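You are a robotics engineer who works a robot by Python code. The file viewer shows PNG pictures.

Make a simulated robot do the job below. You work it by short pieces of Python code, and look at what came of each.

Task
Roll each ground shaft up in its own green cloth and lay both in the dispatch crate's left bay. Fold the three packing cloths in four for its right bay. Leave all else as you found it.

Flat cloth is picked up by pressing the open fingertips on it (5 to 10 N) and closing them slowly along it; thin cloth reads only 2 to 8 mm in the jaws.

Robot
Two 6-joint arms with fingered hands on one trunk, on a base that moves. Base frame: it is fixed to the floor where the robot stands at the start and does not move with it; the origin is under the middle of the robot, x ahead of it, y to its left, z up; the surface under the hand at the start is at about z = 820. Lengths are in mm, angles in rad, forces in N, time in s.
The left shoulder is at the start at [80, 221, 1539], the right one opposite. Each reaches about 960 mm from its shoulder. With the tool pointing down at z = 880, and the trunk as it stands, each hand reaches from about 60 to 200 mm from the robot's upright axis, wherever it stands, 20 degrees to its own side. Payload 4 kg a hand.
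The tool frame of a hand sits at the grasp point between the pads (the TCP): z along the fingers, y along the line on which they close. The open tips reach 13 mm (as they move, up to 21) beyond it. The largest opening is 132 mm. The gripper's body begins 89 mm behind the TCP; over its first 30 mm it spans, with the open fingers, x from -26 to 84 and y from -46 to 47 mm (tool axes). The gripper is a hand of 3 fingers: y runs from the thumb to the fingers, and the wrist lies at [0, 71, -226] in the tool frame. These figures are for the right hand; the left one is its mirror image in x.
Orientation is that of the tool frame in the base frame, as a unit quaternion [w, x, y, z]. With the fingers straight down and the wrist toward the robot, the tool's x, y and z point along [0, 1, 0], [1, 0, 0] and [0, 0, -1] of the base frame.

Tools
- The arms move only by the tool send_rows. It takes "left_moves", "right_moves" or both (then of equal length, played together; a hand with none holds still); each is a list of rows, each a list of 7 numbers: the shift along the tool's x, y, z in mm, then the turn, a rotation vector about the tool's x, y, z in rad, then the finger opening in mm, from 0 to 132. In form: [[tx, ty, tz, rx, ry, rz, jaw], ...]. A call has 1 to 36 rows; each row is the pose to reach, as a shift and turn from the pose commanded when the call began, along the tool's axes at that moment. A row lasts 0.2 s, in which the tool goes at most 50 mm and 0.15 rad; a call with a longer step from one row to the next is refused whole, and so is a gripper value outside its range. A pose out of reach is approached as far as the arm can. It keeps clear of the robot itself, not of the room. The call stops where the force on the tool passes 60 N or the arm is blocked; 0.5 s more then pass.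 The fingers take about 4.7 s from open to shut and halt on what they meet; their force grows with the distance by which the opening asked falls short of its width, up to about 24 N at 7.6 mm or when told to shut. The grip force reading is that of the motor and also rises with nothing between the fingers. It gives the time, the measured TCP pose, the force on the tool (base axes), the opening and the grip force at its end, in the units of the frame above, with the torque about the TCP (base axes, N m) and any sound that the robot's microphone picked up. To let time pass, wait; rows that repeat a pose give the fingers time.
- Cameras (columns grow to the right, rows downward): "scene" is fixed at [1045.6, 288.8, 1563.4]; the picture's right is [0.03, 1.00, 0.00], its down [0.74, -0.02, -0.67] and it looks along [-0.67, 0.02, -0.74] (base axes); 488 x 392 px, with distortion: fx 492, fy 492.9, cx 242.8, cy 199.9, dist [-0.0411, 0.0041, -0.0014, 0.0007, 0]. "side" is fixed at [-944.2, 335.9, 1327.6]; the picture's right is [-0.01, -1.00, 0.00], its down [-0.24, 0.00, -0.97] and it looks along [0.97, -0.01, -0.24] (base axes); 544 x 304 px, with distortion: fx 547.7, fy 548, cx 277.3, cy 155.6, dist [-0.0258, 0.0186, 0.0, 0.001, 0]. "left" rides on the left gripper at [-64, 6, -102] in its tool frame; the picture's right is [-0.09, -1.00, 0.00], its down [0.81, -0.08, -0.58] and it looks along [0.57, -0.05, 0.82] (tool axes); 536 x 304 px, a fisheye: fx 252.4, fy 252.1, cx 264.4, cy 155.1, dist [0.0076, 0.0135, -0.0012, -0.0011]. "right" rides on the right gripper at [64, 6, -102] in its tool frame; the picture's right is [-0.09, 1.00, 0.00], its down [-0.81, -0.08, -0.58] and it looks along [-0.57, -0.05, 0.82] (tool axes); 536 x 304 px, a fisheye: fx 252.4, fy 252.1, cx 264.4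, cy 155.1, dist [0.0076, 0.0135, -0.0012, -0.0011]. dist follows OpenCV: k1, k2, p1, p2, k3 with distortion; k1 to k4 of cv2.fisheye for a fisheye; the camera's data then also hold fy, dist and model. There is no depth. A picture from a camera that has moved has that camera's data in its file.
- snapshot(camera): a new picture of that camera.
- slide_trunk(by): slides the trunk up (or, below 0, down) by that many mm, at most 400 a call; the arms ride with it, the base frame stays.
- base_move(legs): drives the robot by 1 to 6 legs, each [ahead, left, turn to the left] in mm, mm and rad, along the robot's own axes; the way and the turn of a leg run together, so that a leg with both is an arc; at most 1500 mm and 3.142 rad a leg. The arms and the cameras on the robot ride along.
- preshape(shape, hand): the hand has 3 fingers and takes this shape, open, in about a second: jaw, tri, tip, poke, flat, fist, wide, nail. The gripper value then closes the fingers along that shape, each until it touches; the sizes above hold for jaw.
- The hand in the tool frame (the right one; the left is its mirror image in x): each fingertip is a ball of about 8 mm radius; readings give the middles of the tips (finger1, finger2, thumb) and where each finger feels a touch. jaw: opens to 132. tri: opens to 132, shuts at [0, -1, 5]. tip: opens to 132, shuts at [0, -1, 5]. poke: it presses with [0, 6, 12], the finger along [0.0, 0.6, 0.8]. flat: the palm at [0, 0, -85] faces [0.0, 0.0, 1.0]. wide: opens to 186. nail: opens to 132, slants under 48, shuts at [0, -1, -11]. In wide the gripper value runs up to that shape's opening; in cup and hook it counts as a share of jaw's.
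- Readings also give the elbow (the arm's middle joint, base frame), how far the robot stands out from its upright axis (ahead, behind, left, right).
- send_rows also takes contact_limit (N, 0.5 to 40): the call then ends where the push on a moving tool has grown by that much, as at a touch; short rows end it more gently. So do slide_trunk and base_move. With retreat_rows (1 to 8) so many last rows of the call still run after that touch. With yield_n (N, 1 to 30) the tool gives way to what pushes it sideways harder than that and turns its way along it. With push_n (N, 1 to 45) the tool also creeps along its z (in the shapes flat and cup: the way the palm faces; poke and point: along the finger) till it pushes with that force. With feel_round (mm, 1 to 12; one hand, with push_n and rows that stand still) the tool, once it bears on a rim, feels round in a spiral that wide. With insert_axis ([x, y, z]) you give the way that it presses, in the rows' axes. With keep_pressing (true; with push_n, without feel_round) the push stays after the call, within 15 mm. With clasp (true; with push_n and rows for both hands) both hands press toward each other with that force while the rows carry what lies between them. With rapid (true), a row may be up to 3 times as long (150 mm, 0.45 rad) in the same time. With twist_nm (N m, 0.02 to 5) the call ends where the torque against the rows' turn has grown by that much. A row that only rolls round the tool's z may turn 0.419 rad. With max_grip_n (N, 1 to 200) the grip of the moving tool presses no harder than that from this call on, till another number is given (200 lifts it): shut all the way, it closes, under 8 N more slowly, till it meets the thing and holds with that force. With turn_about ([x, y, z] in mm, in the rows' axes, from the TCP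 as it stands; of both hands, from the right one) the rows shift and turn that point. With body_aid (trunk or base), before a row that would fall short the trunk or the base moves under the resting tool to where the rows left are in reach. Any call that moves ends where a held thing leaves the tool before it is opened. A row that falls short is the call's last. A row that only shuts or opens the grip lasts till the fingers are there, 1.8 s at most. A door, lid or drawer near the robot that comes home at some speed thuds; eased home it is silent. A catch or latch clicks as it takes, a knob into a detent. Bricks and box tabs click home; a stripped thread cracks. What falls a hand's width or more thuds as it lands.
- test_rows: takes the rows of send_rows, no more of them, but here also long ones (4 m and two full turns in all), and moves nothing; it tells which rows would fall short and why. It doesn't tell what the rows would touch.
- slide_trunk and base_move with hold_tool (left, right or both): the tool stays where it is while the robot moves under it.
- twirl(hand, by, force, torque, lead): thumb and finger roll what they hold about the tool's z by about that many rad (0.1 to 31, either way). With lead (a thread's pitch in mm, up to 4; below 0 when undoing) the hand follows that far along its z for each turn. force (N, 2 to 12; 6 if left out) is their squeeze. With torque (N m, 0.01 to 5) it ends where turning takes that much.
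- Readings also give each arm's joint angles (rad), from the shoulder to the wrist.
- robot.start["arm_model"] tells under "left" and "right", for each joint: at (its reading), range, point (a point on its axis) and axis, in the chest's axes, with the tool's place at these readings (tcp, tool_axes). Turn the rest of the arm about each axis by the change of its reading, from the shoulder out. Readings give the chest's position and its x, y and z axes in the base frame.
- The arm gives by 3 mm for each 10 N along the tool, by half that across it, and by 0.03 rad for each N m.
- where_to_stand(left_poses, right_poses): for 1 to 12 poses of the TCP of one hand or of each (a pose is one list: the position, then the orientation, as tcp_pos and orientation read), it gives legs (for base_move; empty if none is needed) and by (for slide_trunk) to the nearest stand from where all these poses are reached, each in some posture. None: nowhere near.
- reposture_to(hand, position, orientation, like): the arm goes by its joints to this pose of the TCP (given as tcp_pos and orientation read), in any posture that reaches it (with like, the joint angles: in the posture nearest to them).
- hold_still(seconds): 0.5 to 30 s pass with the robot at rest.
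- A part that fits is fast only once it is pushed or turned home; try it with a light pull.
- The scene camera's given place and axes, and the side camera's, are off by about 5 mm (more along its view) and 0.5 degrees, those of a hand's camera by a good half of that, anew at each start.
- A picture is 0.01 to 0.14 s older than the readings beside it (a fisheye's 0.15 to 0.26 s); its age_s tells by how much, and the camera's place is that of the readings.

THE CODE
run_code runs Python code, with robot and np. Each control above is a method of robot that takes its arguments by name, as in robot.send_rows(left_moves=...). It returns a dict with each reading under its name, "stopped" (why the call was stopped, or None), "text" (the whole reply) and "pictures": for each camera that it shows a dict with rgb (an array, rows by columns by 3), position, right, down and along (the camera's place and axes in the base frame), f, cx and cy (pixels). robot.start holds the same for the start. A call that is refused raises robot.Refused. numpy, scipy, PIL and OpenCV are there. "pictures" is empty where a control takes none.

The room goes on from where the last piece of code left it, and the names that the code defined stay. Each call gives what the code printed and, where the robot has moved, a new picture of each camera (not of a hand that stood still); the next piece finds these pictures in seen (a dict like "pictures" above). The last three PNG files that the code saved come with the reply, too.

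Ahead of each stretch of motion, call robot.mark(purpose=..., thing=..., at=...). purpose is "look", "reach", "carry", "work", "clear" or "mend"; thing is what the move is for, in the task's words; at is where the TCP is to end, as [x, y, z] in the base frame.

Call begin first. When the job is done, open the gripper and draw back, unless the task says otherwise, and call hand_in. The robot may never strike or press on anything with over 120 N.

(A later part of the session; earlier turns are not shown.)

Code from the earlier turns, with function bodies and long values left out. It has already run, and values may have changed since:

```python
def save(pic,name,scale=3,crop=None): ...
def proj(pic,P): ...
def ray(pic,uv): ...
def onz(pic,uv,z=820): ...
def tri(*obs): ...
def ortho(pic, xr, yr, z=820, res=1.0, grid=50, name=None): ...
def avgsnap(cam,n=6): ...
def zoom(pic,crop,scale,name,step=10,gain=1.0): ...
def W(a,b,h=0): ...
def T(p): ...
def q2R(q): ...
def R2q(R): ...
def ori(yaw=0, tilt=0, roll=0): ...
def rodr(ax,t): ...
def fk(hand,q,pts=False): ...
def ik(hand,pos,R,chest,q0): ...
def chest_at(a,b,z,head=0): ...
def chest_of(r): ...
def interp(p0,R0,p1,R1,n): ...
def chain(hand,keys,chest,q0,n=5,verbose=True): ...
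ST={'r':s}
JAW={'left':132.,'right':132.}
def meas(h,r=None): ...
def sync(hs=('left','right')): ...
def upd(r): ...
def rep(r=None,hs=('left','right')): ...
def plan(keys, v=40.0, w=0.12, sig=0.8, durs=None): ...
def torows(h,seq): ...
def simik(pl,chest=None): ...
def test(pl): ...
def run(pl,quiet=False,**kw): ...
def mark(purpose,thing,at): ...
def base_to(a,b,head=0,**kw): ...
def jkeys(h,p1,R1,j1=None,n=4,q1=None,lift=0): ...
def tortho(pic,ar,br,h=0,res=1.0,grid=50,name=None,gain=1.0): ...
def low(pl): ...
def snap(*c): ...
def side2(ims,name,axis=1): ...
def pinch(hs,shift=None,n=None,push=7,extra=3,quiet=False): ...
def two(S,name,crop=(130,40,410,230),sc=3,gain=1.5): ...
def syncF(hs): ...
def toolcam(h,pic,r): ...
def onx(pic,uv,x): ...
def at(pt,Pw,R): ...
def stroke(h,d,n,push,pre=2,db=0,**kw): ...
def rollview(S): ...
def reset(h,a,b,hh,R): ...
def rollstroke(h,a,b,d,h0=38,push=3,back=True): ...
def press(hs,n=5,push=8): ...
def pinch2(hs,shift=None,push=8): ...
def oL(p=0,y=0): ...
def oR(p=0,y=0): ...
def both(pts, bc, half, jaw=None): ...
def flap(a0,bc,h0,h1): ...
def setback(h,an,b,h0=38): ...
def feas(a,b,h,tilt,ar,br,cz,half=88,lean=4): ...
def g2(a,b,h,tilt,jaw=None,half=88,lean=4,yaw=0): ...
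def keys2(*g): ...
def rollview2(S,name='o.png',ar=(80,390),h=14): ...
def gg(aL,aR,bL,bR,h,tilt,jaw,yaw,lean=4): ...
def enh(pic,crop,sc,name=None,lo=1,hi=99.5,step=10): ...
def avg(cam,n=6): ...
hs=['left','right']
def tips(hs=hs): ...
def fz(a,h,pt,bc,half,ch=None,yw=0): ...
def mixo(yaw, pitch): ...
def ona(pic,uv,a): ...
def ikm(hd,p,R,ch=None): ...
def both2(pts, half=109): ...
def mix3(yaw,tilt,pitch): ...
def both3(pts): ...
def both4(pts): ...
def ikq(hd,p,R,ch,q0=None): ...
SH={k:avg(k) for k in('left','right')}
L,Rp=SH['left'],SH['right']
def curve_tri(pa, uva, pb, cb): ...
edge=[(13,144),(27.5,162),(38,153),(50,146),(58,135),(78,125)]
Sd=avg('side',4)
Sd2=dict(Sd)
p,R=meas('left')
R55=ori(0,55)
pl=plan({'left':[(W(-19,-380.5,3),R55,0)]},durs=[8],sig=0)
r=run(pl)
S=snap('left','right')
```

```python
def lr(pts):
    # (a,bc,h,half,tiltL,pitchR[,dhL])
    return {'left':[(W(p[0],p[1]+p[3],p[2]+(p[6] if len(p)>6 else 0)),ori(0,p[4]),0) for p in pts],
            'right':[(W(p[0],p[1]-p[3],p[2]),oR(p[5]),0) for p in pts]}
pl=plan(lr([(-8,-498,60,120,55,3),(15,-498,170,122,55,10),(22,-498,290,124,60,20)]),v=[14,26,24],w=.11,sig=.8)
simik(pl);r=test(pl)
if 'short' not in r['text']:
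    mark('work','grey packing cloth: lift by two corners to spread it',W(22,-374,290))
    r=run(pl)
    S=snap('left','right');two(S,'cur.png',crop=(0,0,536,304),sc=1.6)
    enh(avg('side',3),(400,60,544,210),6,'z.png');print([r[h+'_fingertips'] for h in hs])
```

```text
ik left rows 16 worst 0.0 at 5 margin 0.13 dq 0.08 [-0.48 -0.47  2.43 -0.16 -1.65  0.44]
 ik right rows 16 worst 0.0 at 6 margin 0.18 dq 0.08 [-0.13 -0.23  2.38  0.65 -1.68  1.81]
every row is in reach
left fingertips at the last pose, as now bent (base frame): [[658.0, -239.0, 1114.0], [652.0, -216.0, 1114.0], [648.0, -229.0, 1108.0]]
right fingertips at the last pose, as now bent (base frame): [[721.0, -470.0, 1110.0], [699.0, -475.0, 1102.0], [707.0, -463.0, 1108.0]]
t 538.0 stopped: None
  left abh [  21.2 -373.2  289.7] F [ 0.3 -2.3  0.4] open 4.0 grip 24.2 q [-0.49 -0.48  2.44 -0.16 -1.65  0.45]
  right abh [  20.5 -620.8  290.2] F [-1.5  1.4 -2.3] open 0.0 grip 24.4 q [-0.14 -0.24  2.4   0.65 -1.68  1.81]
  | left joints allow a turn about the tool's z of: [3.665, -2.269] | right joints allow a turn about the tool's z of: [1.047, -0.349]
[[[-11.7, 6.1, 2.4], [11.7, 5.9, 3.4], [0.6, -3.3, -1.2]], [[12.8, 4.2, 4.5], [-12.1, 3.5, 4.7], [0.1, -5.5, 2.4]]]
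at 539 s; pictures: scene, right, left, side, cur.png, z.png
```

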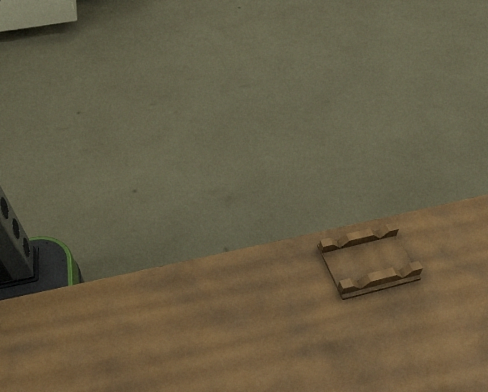

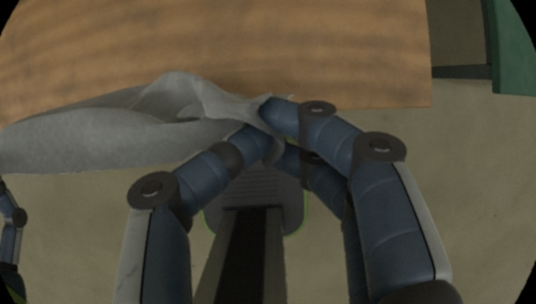

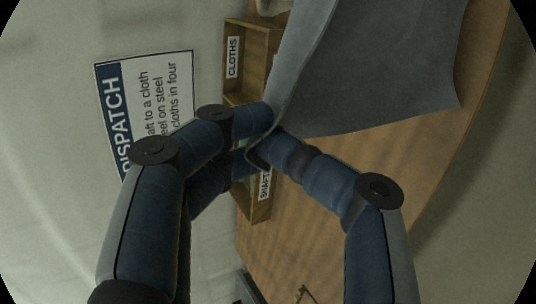

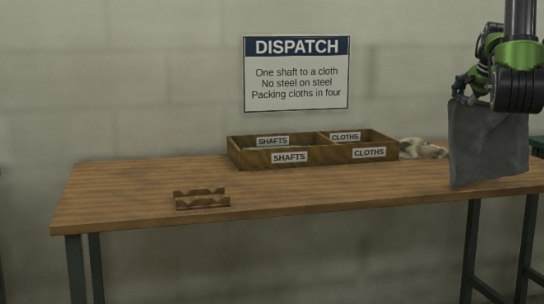

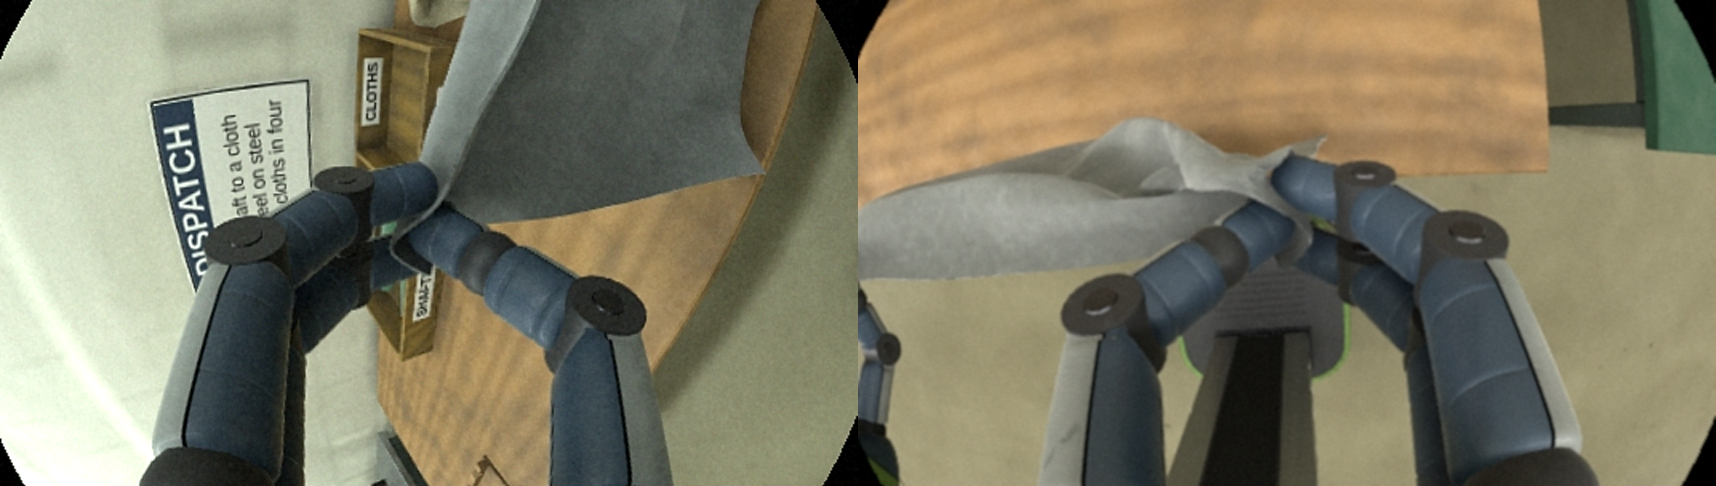

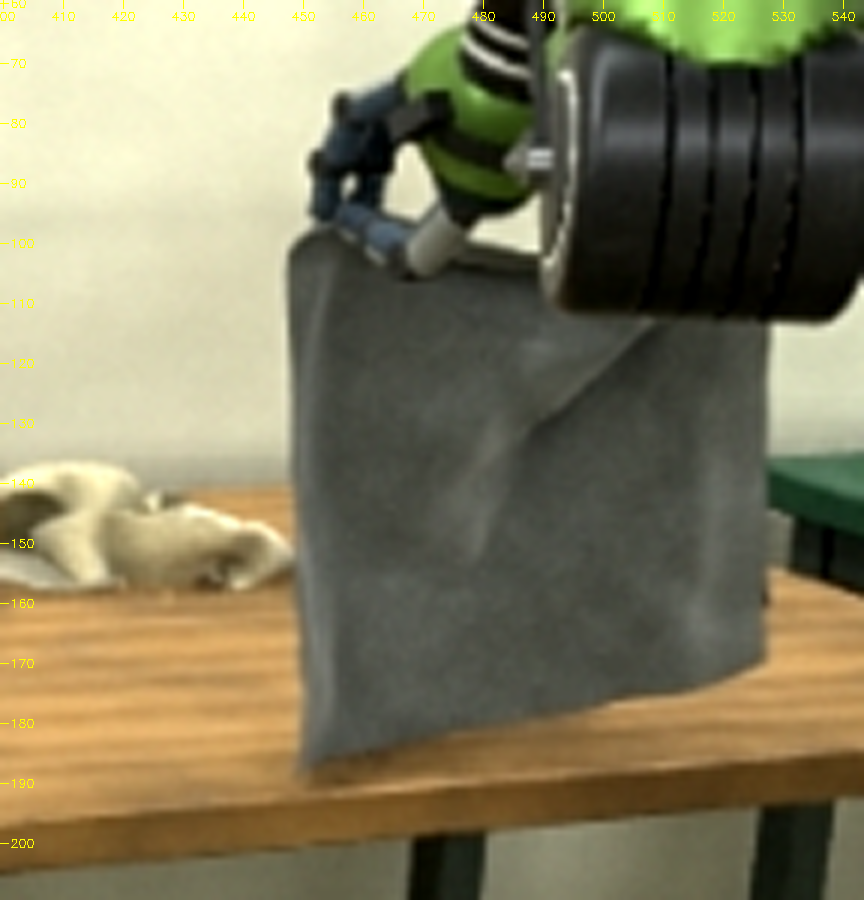

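```python
pl=plan(lr([(48,-498,256,123,60,18,22),(115,-498,228,123,58,18,22),(190,-498,184,123,55,18,20),(236,-498,148,123,52,18,16)]),v=[12,14,15,14],w=.11,sig=.8)
simik(pl);r=test(pl)
if 'short' not in r['text']:
    mark('work','grey packing cloth: lay it down and fold it in half',W(236,-375,164))
    r=run(pl)
    S={k:avg(k,3) for k in('left','right')};two(S,'cur.png',crop=(0,0,536,304),sc=1.6)
    enh(avg('side',3),(400,80,544,210),6,'z.png');print([r[h+'_fingertips'] for h in hs])
    side2([tortho(S['left'],(0,300),(-680,-320),3,.45,25,gain=1.8),tortho(S['right'],(0,300),(-680,-320),3,.45,25,gain=1.5)],'o.png')
```

```text
ik left rows 22 worst 0.0 at 1 margin 0.14 dq 0.06 [-0.22  0.11  1.59 -0.04 -1.5   0.21]
 ik right rows 22 worst 0.0 at 1 margin 0.19 dq 0.06 [-0.07  0.26  1.4   0.69 -1.36  1.49]
every row is in reach
left fingertips at the last pose, as now bent (base frame): [[867.0, -191.0, 988.0], [862.0, -167.0, 988.0], [857.0, -181.0, 982.0]]
right fingertips at the last pose, as now bent (base frame): [[929.0, -420.0, 968.0], [907.0, -425.0, 960.0], [915.0, -413.0, 967.0]]
t 545.0 stopped: None
  left abh [ 235.5 -374.3  165. ] F [ 0.  -2.   0.8] open 4.0 grip 23.9 q [-0.22  0.09  1.63 -0.05 -1.5   0.22]
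  right abh [ 234.6 -619.9  148.6] F [-1.6  1.1 -1.9] open 0.0 grip 24.4 q [-0.08  0.24  1.44  0.69 -1.37  1.49]
  | left joints allow a turn about the tool's z of: [3.316, -2.443] | right joints allow a turn about the tool's z of: [1.222, -1.571]
[[[-11.7, 6.1, 2.4], [11.7, 5.9, 3.4], [0.6, -3.3, -1.2]], [[12.8, 4.2, 4.5], [-12.1, 3.5, 4.7], [0.1, -5.5, 2.4]]]
at 545 s; pictures: scene, right, left, side, cur.png, z.png, o.png
```

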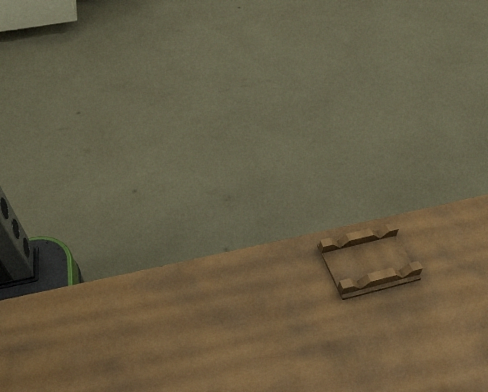

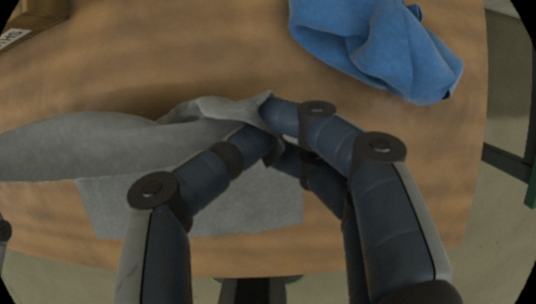

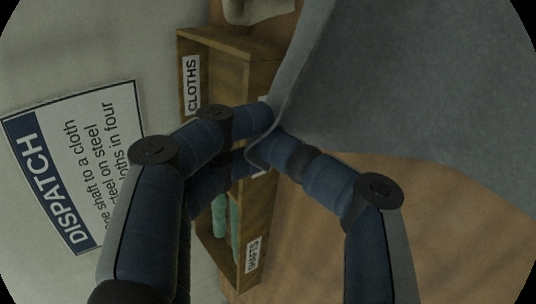

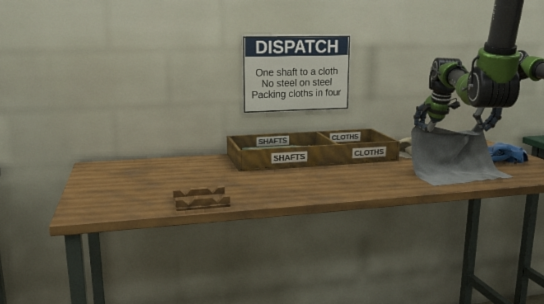

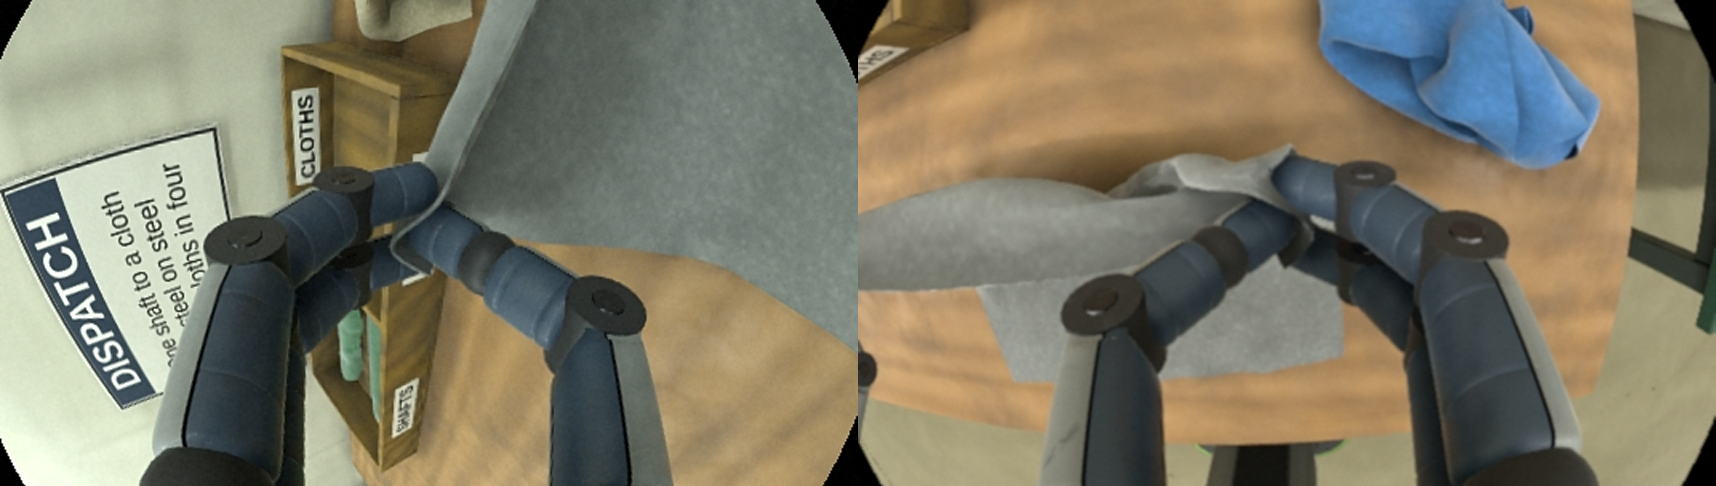

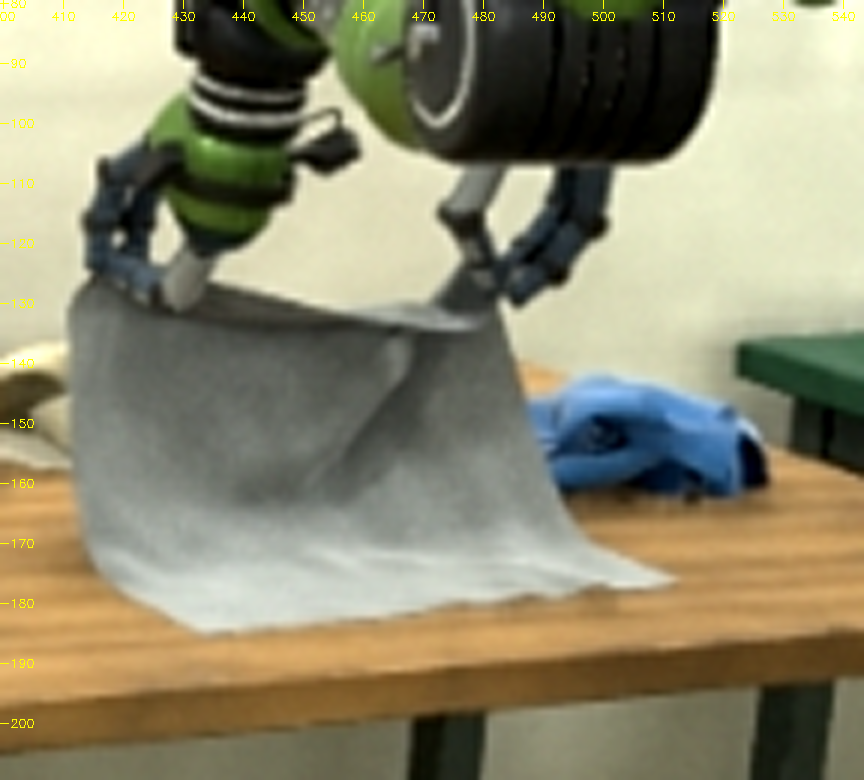

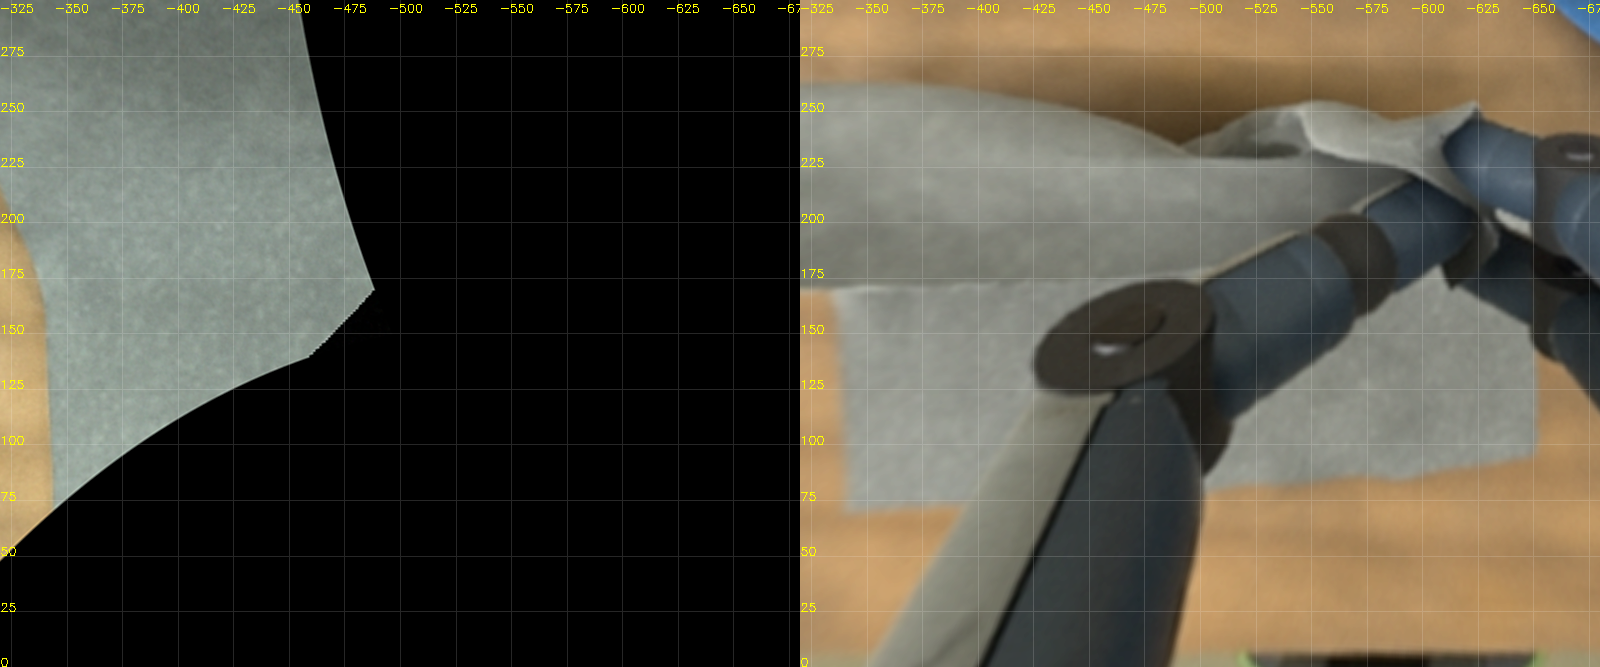

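```python
K={'left':[(W(212,-372,146),ori(0,50),0),(W(163,-369,102),ori(2,46),0),(W(115,-367,56),ori(4,42),0),(W(84,-366,25),ori(4,38),0)],
   'right':[(W(220,-620,132),oR(13),0),(W(180,-620,92),oR(8,2),0),(W(140,-620,52),oR(3,4),0),(W(113,-619,22),oR(0,4),0)]}
pl=plan(K,v=[11,12,12,8],w=.11,sig=.7)
simik(pl);r=test(pl)
if 'short' not in r['text']:
    mark('work','grey packing cloth: fold it in half',W(84,-366,25))
    r=run(pl)
    S={k:avg(k,3) for k in('left','right')};two(S,'cur.png',crop=(0,0,536,304),sc=1.6)
    enh(avg('side',3),(400,120,544,210),7,'z.png');print([r[h+'_fingertips'] for h in hs])
```

```text
ik left rows 22 worst 0.0 at 19 margin 0.5 dq 0.02 [-0.27 -0.12  1.52  0.01 -1.43  0.34]
 ik right rows 22 worst 0.0 at 1 margin 0.58 dq 0.03 [-0.09  0.17  1.19  0.71 -1.4   1.45]
every row is in reach
left fingertips at the last pose, as now bent (base frame): [[719.0, -217.0, 847.0], [712.0, -194.0, 847.0], [707.0, -208.0, 843.0]]
right fingertips at the last pose, as now bent (base frame): [[808.0, -446.0, 838.0], [785.0, -453.0, 838.0], [794.0, -440.0, 841.0]]
t 550.2 stopped: None
  left abh [  84.1 -365.8   25.2] F [-0.2 -1.6  0.5] open 3.8 grip 24.1 q [-0.28 -0.13  1.54  0.01 -1.43  0.35]
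  right abh [ 112.3 -618.1   22.6] F [-0.   0.3 -0.1] open 0.0 grip 24.0 q [-0.09  0.16  1.22  0.71 -1.4   1.45]
  | left joints allow a turn about the tool's z of: [3.491, -2.269] | right joints allow a turn about the tool's z of: [1.222, -4.712]
[[[-11.7, 6.1, 2.4], [11.7, 5.9, 3.4], [0.8, -1.6, -0.5]], [[12.8, 4.2, 4.5], [-12.1, 3.5, 4.7], [0.1, -5.5, 2.4]]]
at 550 s; pictures: scene, right, left, side, cur.png, z.png
```

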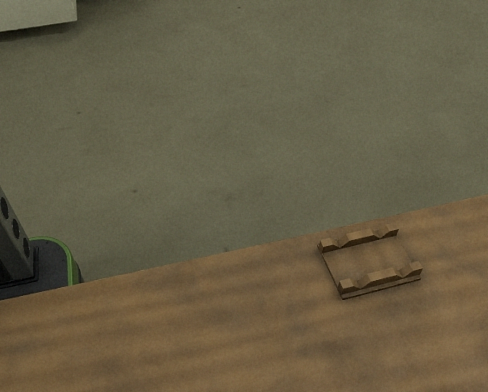

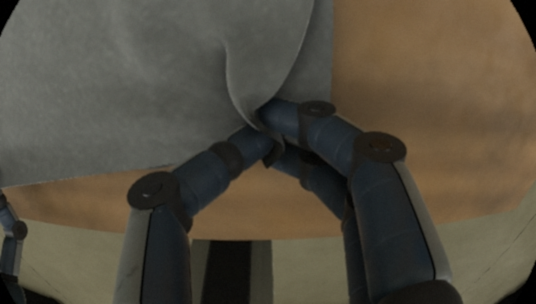

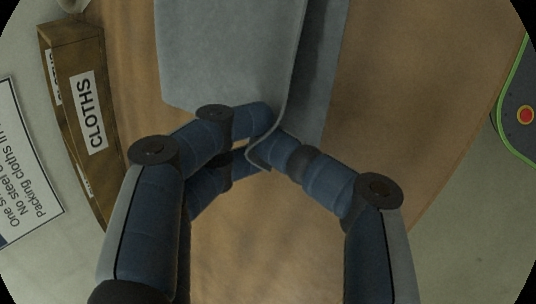

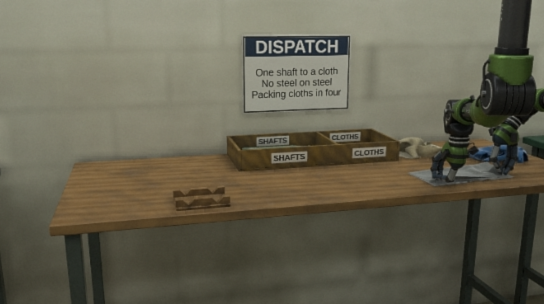

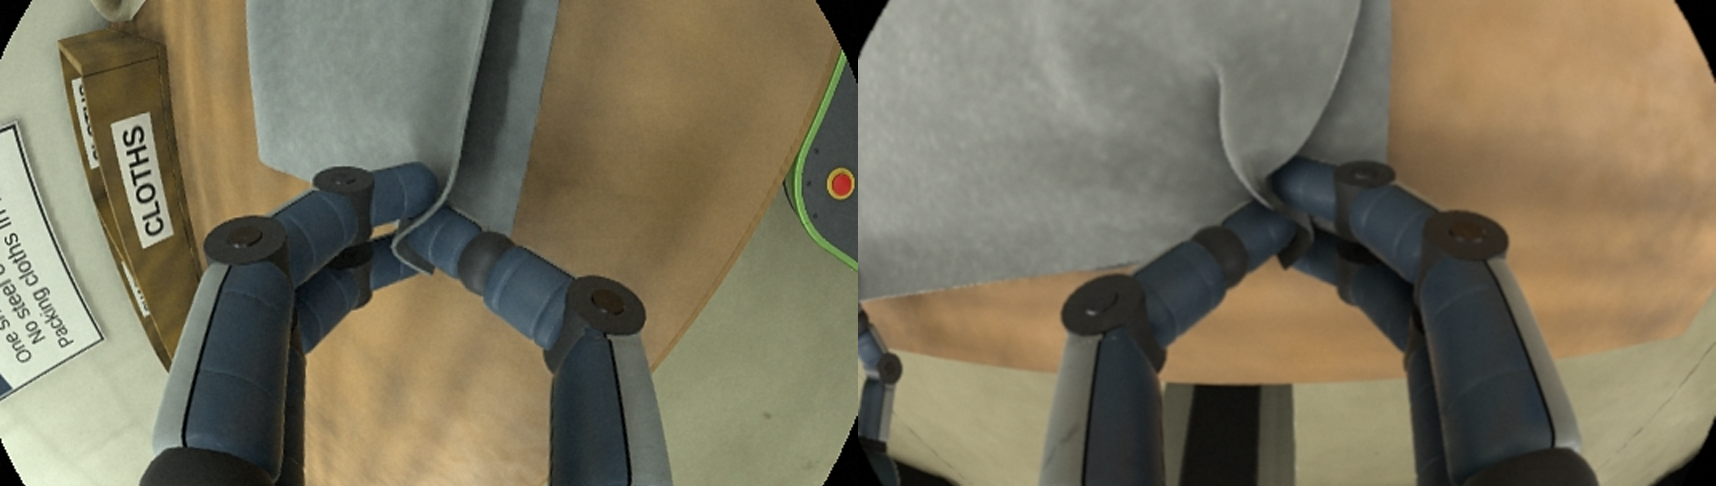

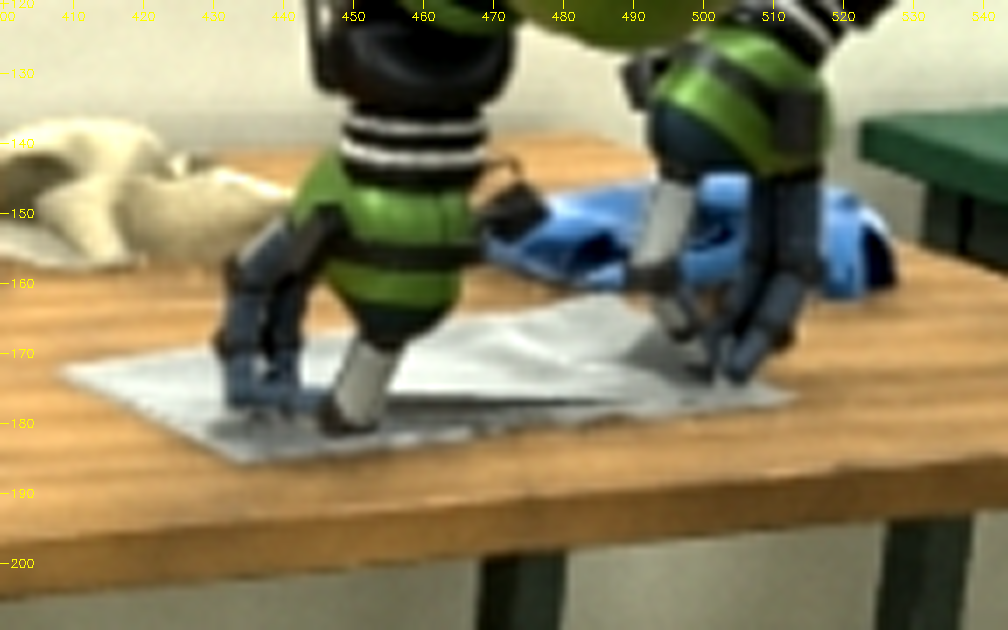

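```python
JAW['left']=4
KL=[(W(82,-364,27),ori(4,36),16),(W(62,-362,32),ori(4,34),24),(W(56,-360,58),ori(15,28),30),(W(62,-355,80),mixo(55,16),38),(W(66,-356,88),oL(12),42)]
KR=[(W(113,-626,22),oR(0,4),14),(W(112,-636,27),oR(0,4),28),(W(110,-645,60),oR(4,2),34),(W(98,-700,115),oR(14),40),(W(85,-745,150),oR(24),44)]
pl=plan({'left':KL,'right':KR},v=[6,8,12,25,25],w=.13,sig=.55)
simik(pl);r=test(pl)
if 'short' not in r['text']:
    mark('clear','grey packing cloth, folded in half',W(66,-356,88))
    r=run(pl)
    mark('reach','left end of the half-folded grey cloth',W(160,-360,88))
    r=base_to(-295,-520)
    S={k:avg(k,3) for k in('left','right')};two(S,'cur.png',crop=(0,0,536,304),sc=1.6)
    enh(avg('side',3),(400,120,544,210),7,'z.png')
    side2([tortho(S['left'],(30,290),(-680,-300),4,.45,25,gain=1.8),tortho(S['right'],(30,290),(-680,-300),4,.45,25,gain=1.5)],'o.png')
```

```text
ik left rows 21 worst 0.0 at 0 margin 0.27 dq 0.1 [-0.   -0.14  1.72  0.71 -1.42  1.44]
 ik right rows 21 worst 0.0 at 5 margin 0.45 dq 0.07 [ 0.29 -0.18  1.9   0.78 -1.56  1.19]
every row is in reach
left fingertips at the last pose, as now bent (base frame): [[700.0, -193.0, 908.0], [677.0, -198.0, 903.0], [689.0, -204.0, 908.0]]
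right fingertips at the last pose, as now bent (base frame): [[811.0, -575.0, 971.0], [790.0, -580.0, 961.0], [797.0, -568.0, 969.0]]
t 555.0 stopped: None
  left abh [  65.7 -355.6   88.4] F [-1.1 -1.2 -0.3] open 41.0 grip 0.1 q [ 0.   -0.15  1.74  0.71 -1.42  1.44]
  right abh [  84.6 -744.2  150.5] F [-2.1  1.4 -2.3] open 43.2 grip 0.0 q [ 0.29 -0.19  1.91  0.78 -1.57  1.18]
  | left joints allow a turn about the tool's z of: [1.047, -1.222] | right joints allow a turn about the tool's z of: [1.396, -0.873]
t 557.1 stopped: None
  left abh [ 158.3 -366.3   88.4] F [-0.7 -1.  -0.6] open 41.0 grip 0.2 q [-0.   -0.15  1.73  0.71 -1.42  1.44]
  right abh [ 176.9 -753.9  151.1] F [-1.5  1.2 -2. ] open 43.2 grip 0.1 q [ 0.29 -0.19  1.91  0.78 -1.57  1.18]
  base ab [-289.9 -515.9] head 0.5 chest z 1538.7
at 557 s; pictures: scene, right, left, side, cur.png, z.png, o.png
```

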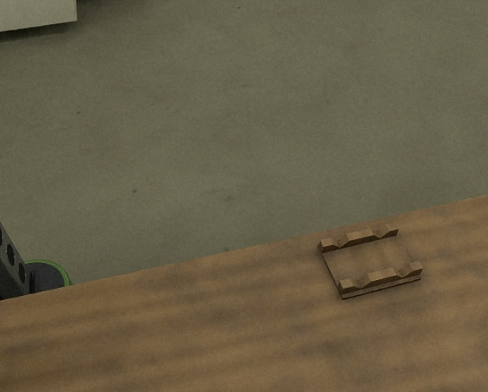

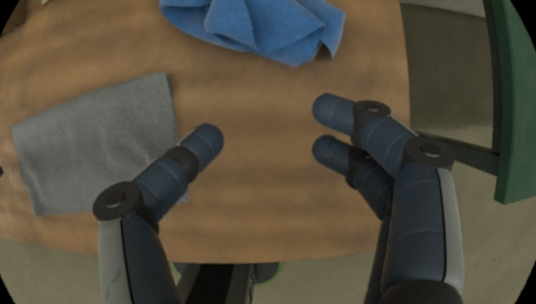

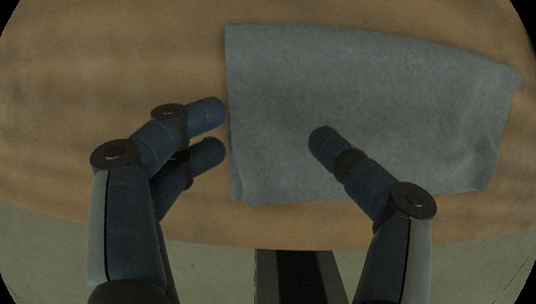

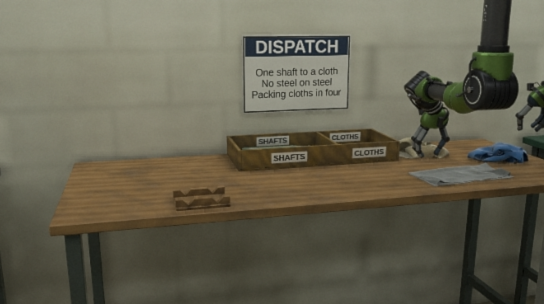

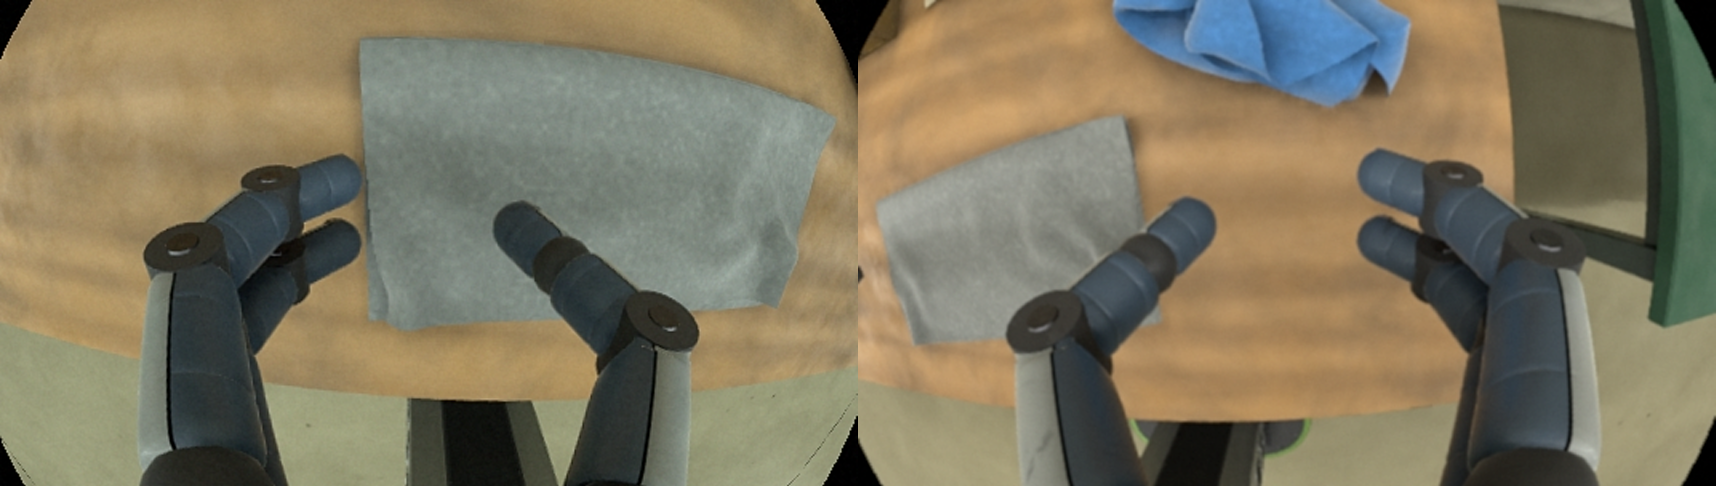

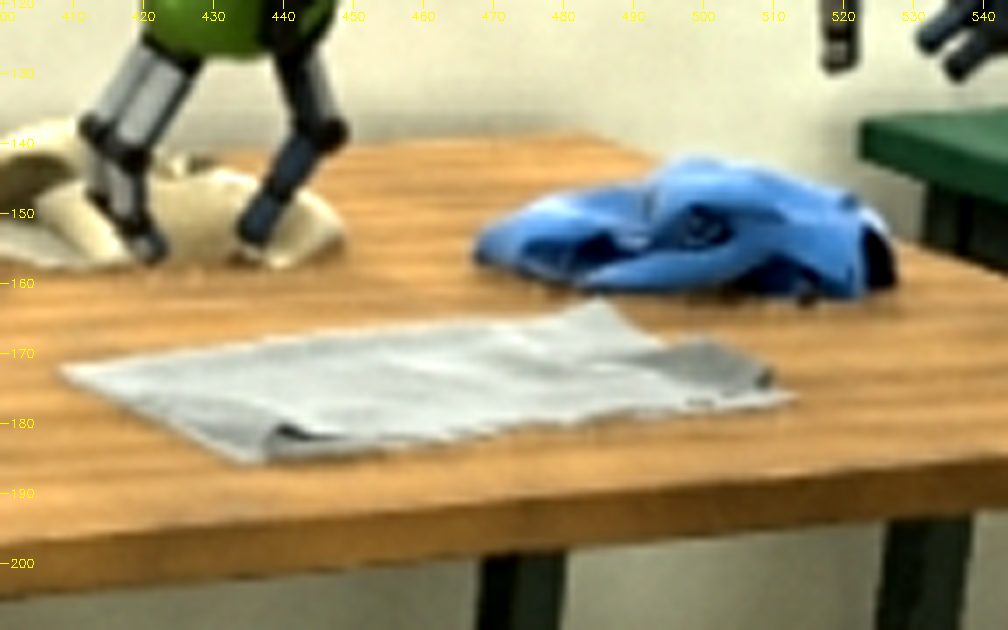

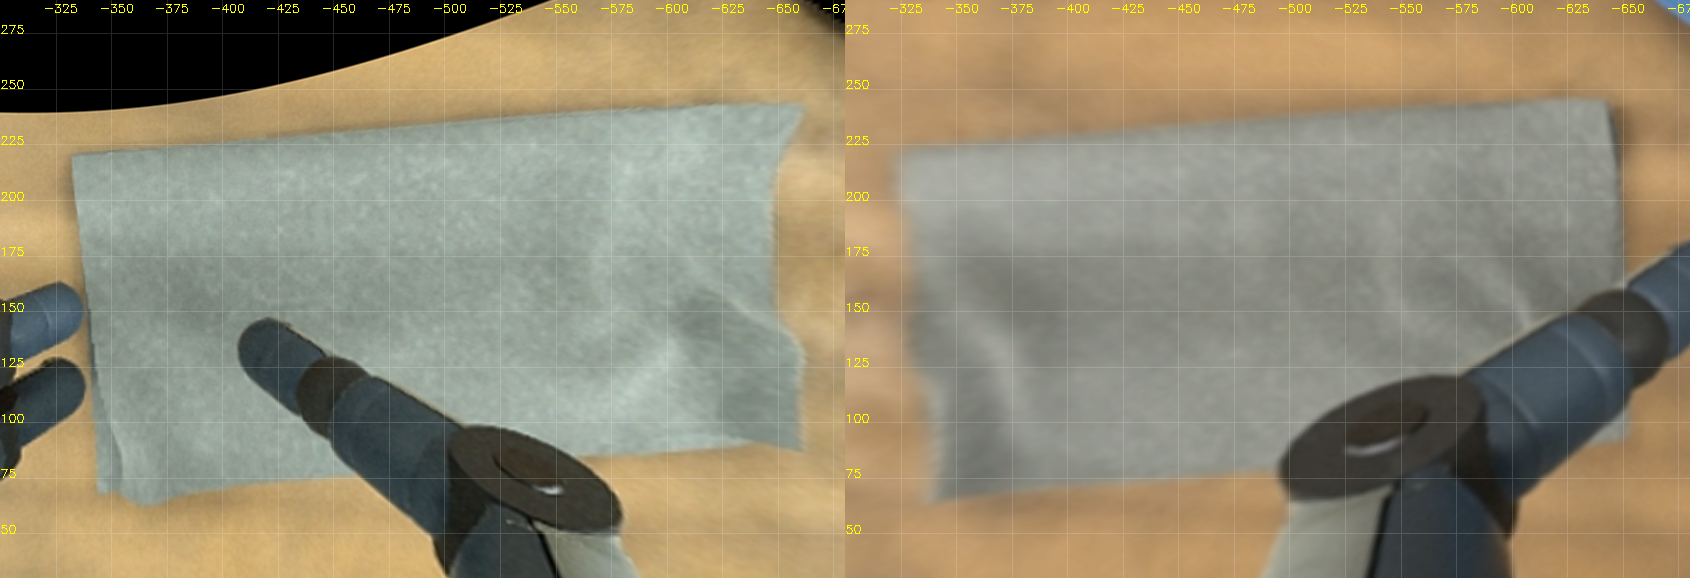

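```python
yw=94.6
u=np.array([np.sin(np.radians(4.6)),-np.cos(np.radians(4.6))])  # along the strip, left to right
e0=np.array([141.,-339.])
def sp(s,h,da=0): q=e0+u*s;return W(q[0]+da,q[1],h)
for tl in(20,35,45): print(tl,ikm('left',sp(272,22),ori(yw,tl)),ikm('left',sp(155,115),ori(yw,tl/2)))
Rpk=(W(130,-850,185),mix3(-90,-12,22),44)
pl=plan({'left':[(sp(24,20),ori(yw,-3.5),42),(sp(155,112),ori(yw,15),0),(sp(272,22),ori(yw,35),0)],'right':[Rpk]*3},v=30,sig=.6)
simik(pl);r=test(pl)
```

```text
20 0.76 0.58
35 0.18 0.54
45 -22.69 0.51
 ik left rows 18 worst 0.9 at 17 margin 0.18 dq 0.37 [-0.79  0.76  0.21  0.08 -0.9   2.39]
 ik right rows 18 worst 4.6 at 17 margin 0.0 dq 0.13 [ 0.7  -0.08  1.86  0.98 -2.01  1.03]
right hand would fall short: row 5, 6, 7, 8, 9, 10, 11, 12, 13, 14, 15, 16, 17, 18 (row 5: joint 5 at its end (1 is at the shoulder); short by 5.0 mm and 0.017 rad; no clear posture reaches the last pose from here; it does with the base -100.0 mm ahead and 0.0 to the left; it does with the tool turned by [0.087, -0.244, -0.052] rad about the base axes; with body_aid the robot looks for a place from which the rows are in reach)
left fingertips at the last pose, as now bent (base frame): [[846.0, -397.0, 854.0], [824.0, -404.0, 854.0], [850.0, -447.0, 821.0]]
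right fingertips at the last pose, as now bent (base frame): [[889.0, -690.0, 999.0], [867.0, -695.0, 990.0], [859.0, -637.0, 1007.0]]
at 557 s; pictures: scene, side
```

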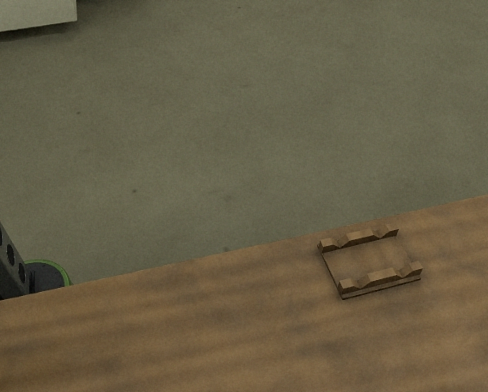

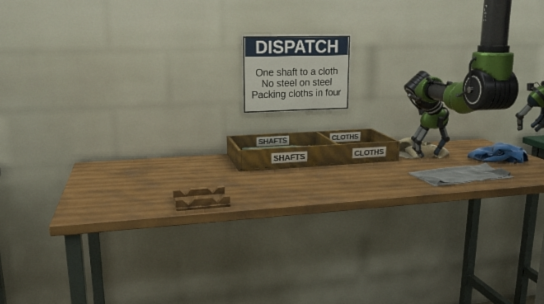

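```python
Rpk=(W(160,-835,160),mix3(-90,0,32),44)
pl=plan({'left':[(sp(24,20),ori(yw,-3.5),42),(sp(155,112),ori(yw,12),0),(sp(272,22),ori(yw,26),0)],'right':[Rpk]*3},v=30,sig=.6)
simik(pl);r=test(pl)
if 'short' not in r['text']:
    pl=plan({'left':[(sp(24,21),ori(yw,-3.5),42)],'right':[Rpk]},v=14,sig=.6)
    mark('reach','left end of the half-folded grey cloth',sp(24,16))
    run(pl,quiet=True)
    r=press(['left'],n=5,push=8);rep(r,['left']);tips(['left'])
    syncF(['left'])
    r=pinch2(['left'],{'left':-12},push=8)
    S=snap('left','right');two(S,'cur.png',crop=(0,0,536,304),sc=1.6)
    enh(avg('side',3),(400,120,544,210),7,'z.png')
```

```text
ik left rows 17 worst 0.0 at 12 margin 0.59 dq 0.22 [-0.74  0.49  0.73  0.19 -1.05  2.31]
 ik right rows 17 worst 0.0 at 1 margin 0.34 dq 0.11 [ 0.58 -0.2   1.9   0.87 -1.67  0.89]
every row is in reach
left fingertips at the last pose, as now bent (base frame): [[846.0, -395.0, 850.0], [823.0, -403.0, 850.0], [851.0, -450.0, 825.0]]
right fingertips at the last pose, as now bent (base frame): [[912.0, -671.0, 982.0], [893.0, -675.0, 969.0], [888.0, -615.0, 976.0]]
t 560.4 stopped: None
  left abh [ 144.5 -363.2   15.5] F [-3.9  0.7 10. ] open 41.8 grip 0.0 q [ 0.04 -0.04  1.4   0.77 -1.4   1.46]
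  | left_mean force: [-1.95, -0.24, 4.3] | left_touch: [[-12.4, 27.8, 13.6], [11.3, 27.0, 14.1], -] | right_mean force: [-2.92, 1.38, -2.79] | left joints allow a turn about the tool's z of: [4.712, -1.222]
   left [array([ 154.4, -334.4,    8.4]), array([ 130.4, -335.3,    9. ]), array([ 146.8, -393.2,   12.8])]
t 563.4 stopped: None
  left abh [ 145.9 -374.8   11.3] F [-2.6  2.5  7. ] open 13.0 grip 23.9 q [ 0.01 -0.03  1.38  0.78 -1.37  1.47]
  | left_mean force: [-2.82, 2.37, 8.47] | left_touch: [[-13.0, 5.8, 11.2], [10.6, 6.6, 11.5], -] | right_mean force: [-2.89, 1.2, -3.03] | left joints allow a turn about the tool's z of: [4.887, -1.222]
  tips [[-12.4, 10.1, 2.2], [12.2, 8.9, 1.9], [0.1, -5.9, -0.1]]
at 563 s; pictures: scene, right, left, side, cur.png, z.png
```

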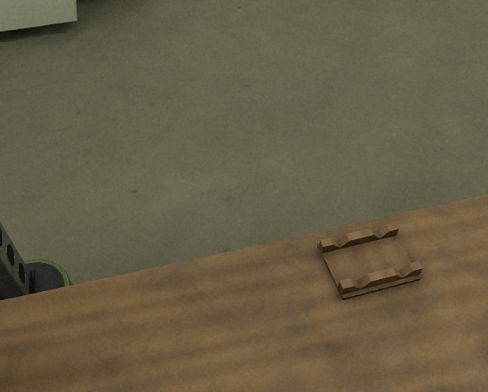

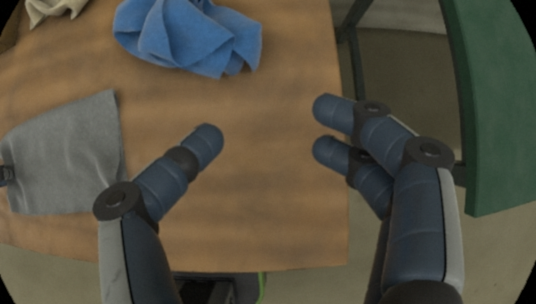

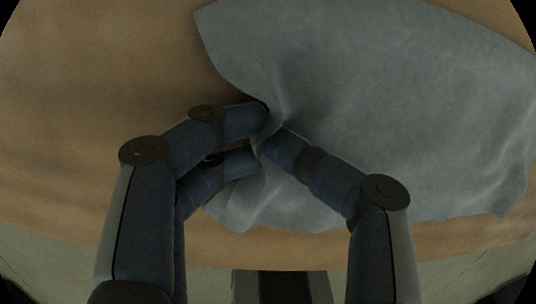

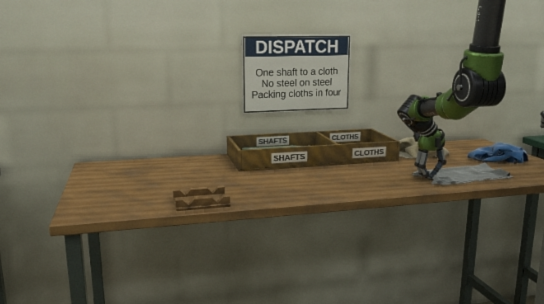

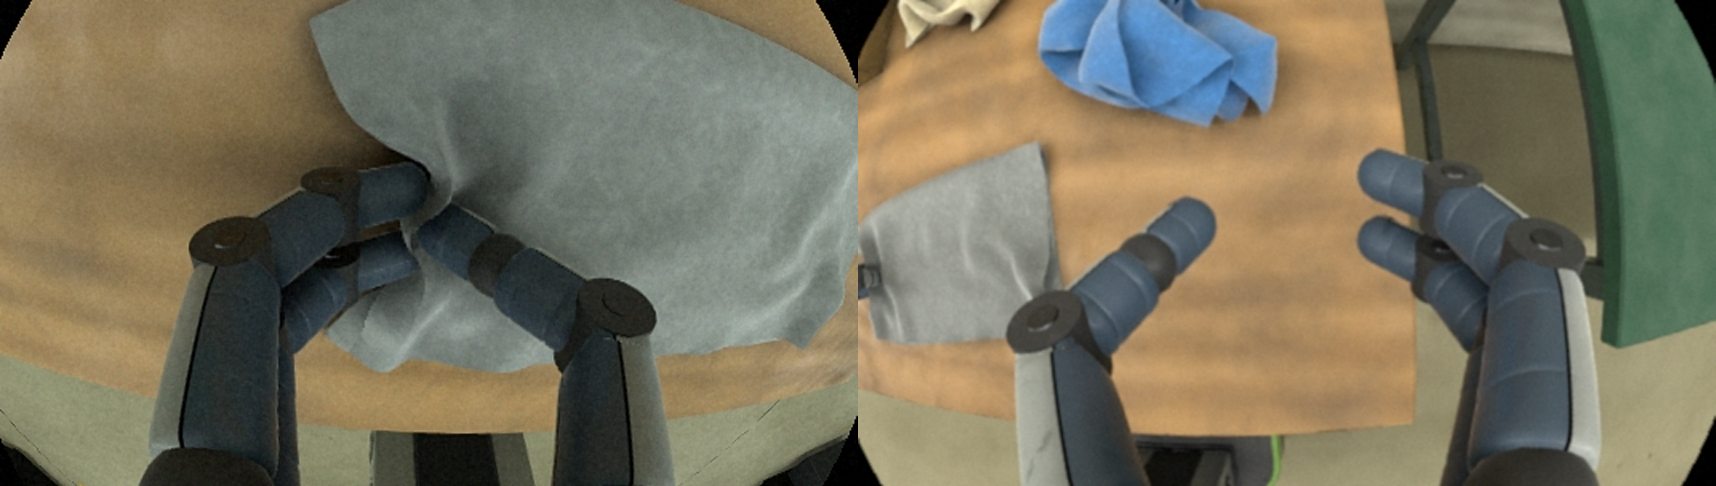

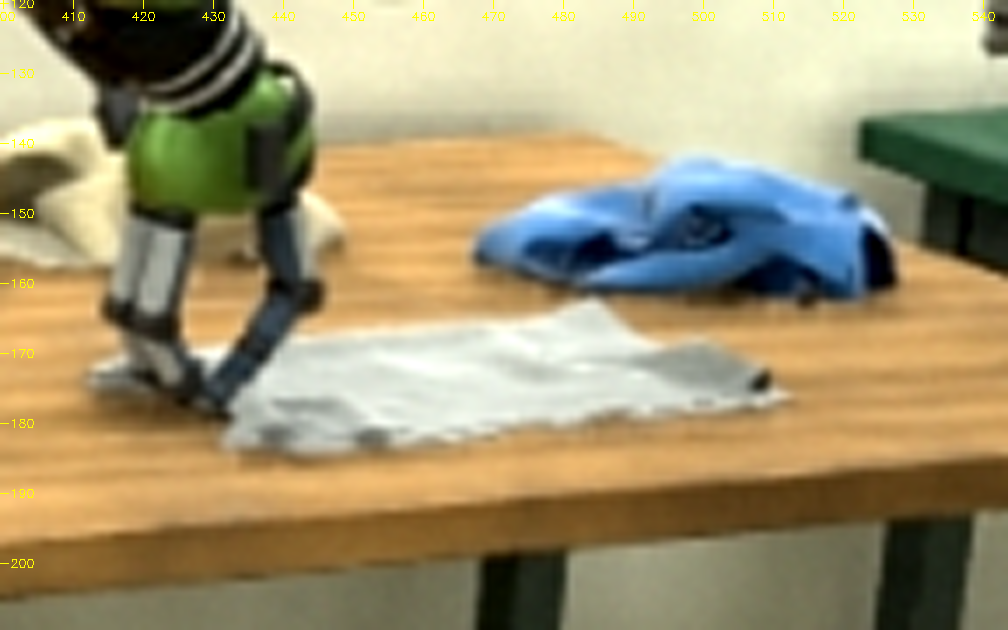

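```python
def arc2(th,s0=38,s1=268,H=104):
    t=np.radians(th);return (s0+s1)/2-(s1-s0)/2*np.cos(t),13+H*np.sin(t)+9*th/180
K=[(sp(*arc2(th),da=2),ori(yw,-3.5+29.5*th/180),0) for th in(20,45,70,95,115)]
pl=plan({'left':K},v=16,sig=.6);simik(pl)
mark('work','grey packing cloth: second fold',sp(268,22))
r=run(pl);print(r['left_fingertips'])
S=snap('left','right');two(S,'cur.png',crop=(0,0,536,304),sc=1.6)
enh(avg('side',3),(400,100,544,210),7,'z.png');
```

```text
ik left rows 16 worst 0.0 at 15 margin 0.54 dq 0.06 [-0.56  0.17  1.49  0.35 -1.4   2.2 ]
t 567.8 stopped: None
  left abh [ 157.6 -540.2  112.7] F [-0.8 -0.5 -0.7] open 8.2 grip 24.4 q [-0.57  0.15  1.52  0.34 -1.4   2.21]
  | left joints allow a turn about the tool's z of: [1.047, -0.698]
[[-12.7, 7.5, 3.5], [12.3, 7.5, 2.8], [-0.1, -5.1, -0.2]]
at 568 s; pictures: scene, left, side, cur.png, z.png
```

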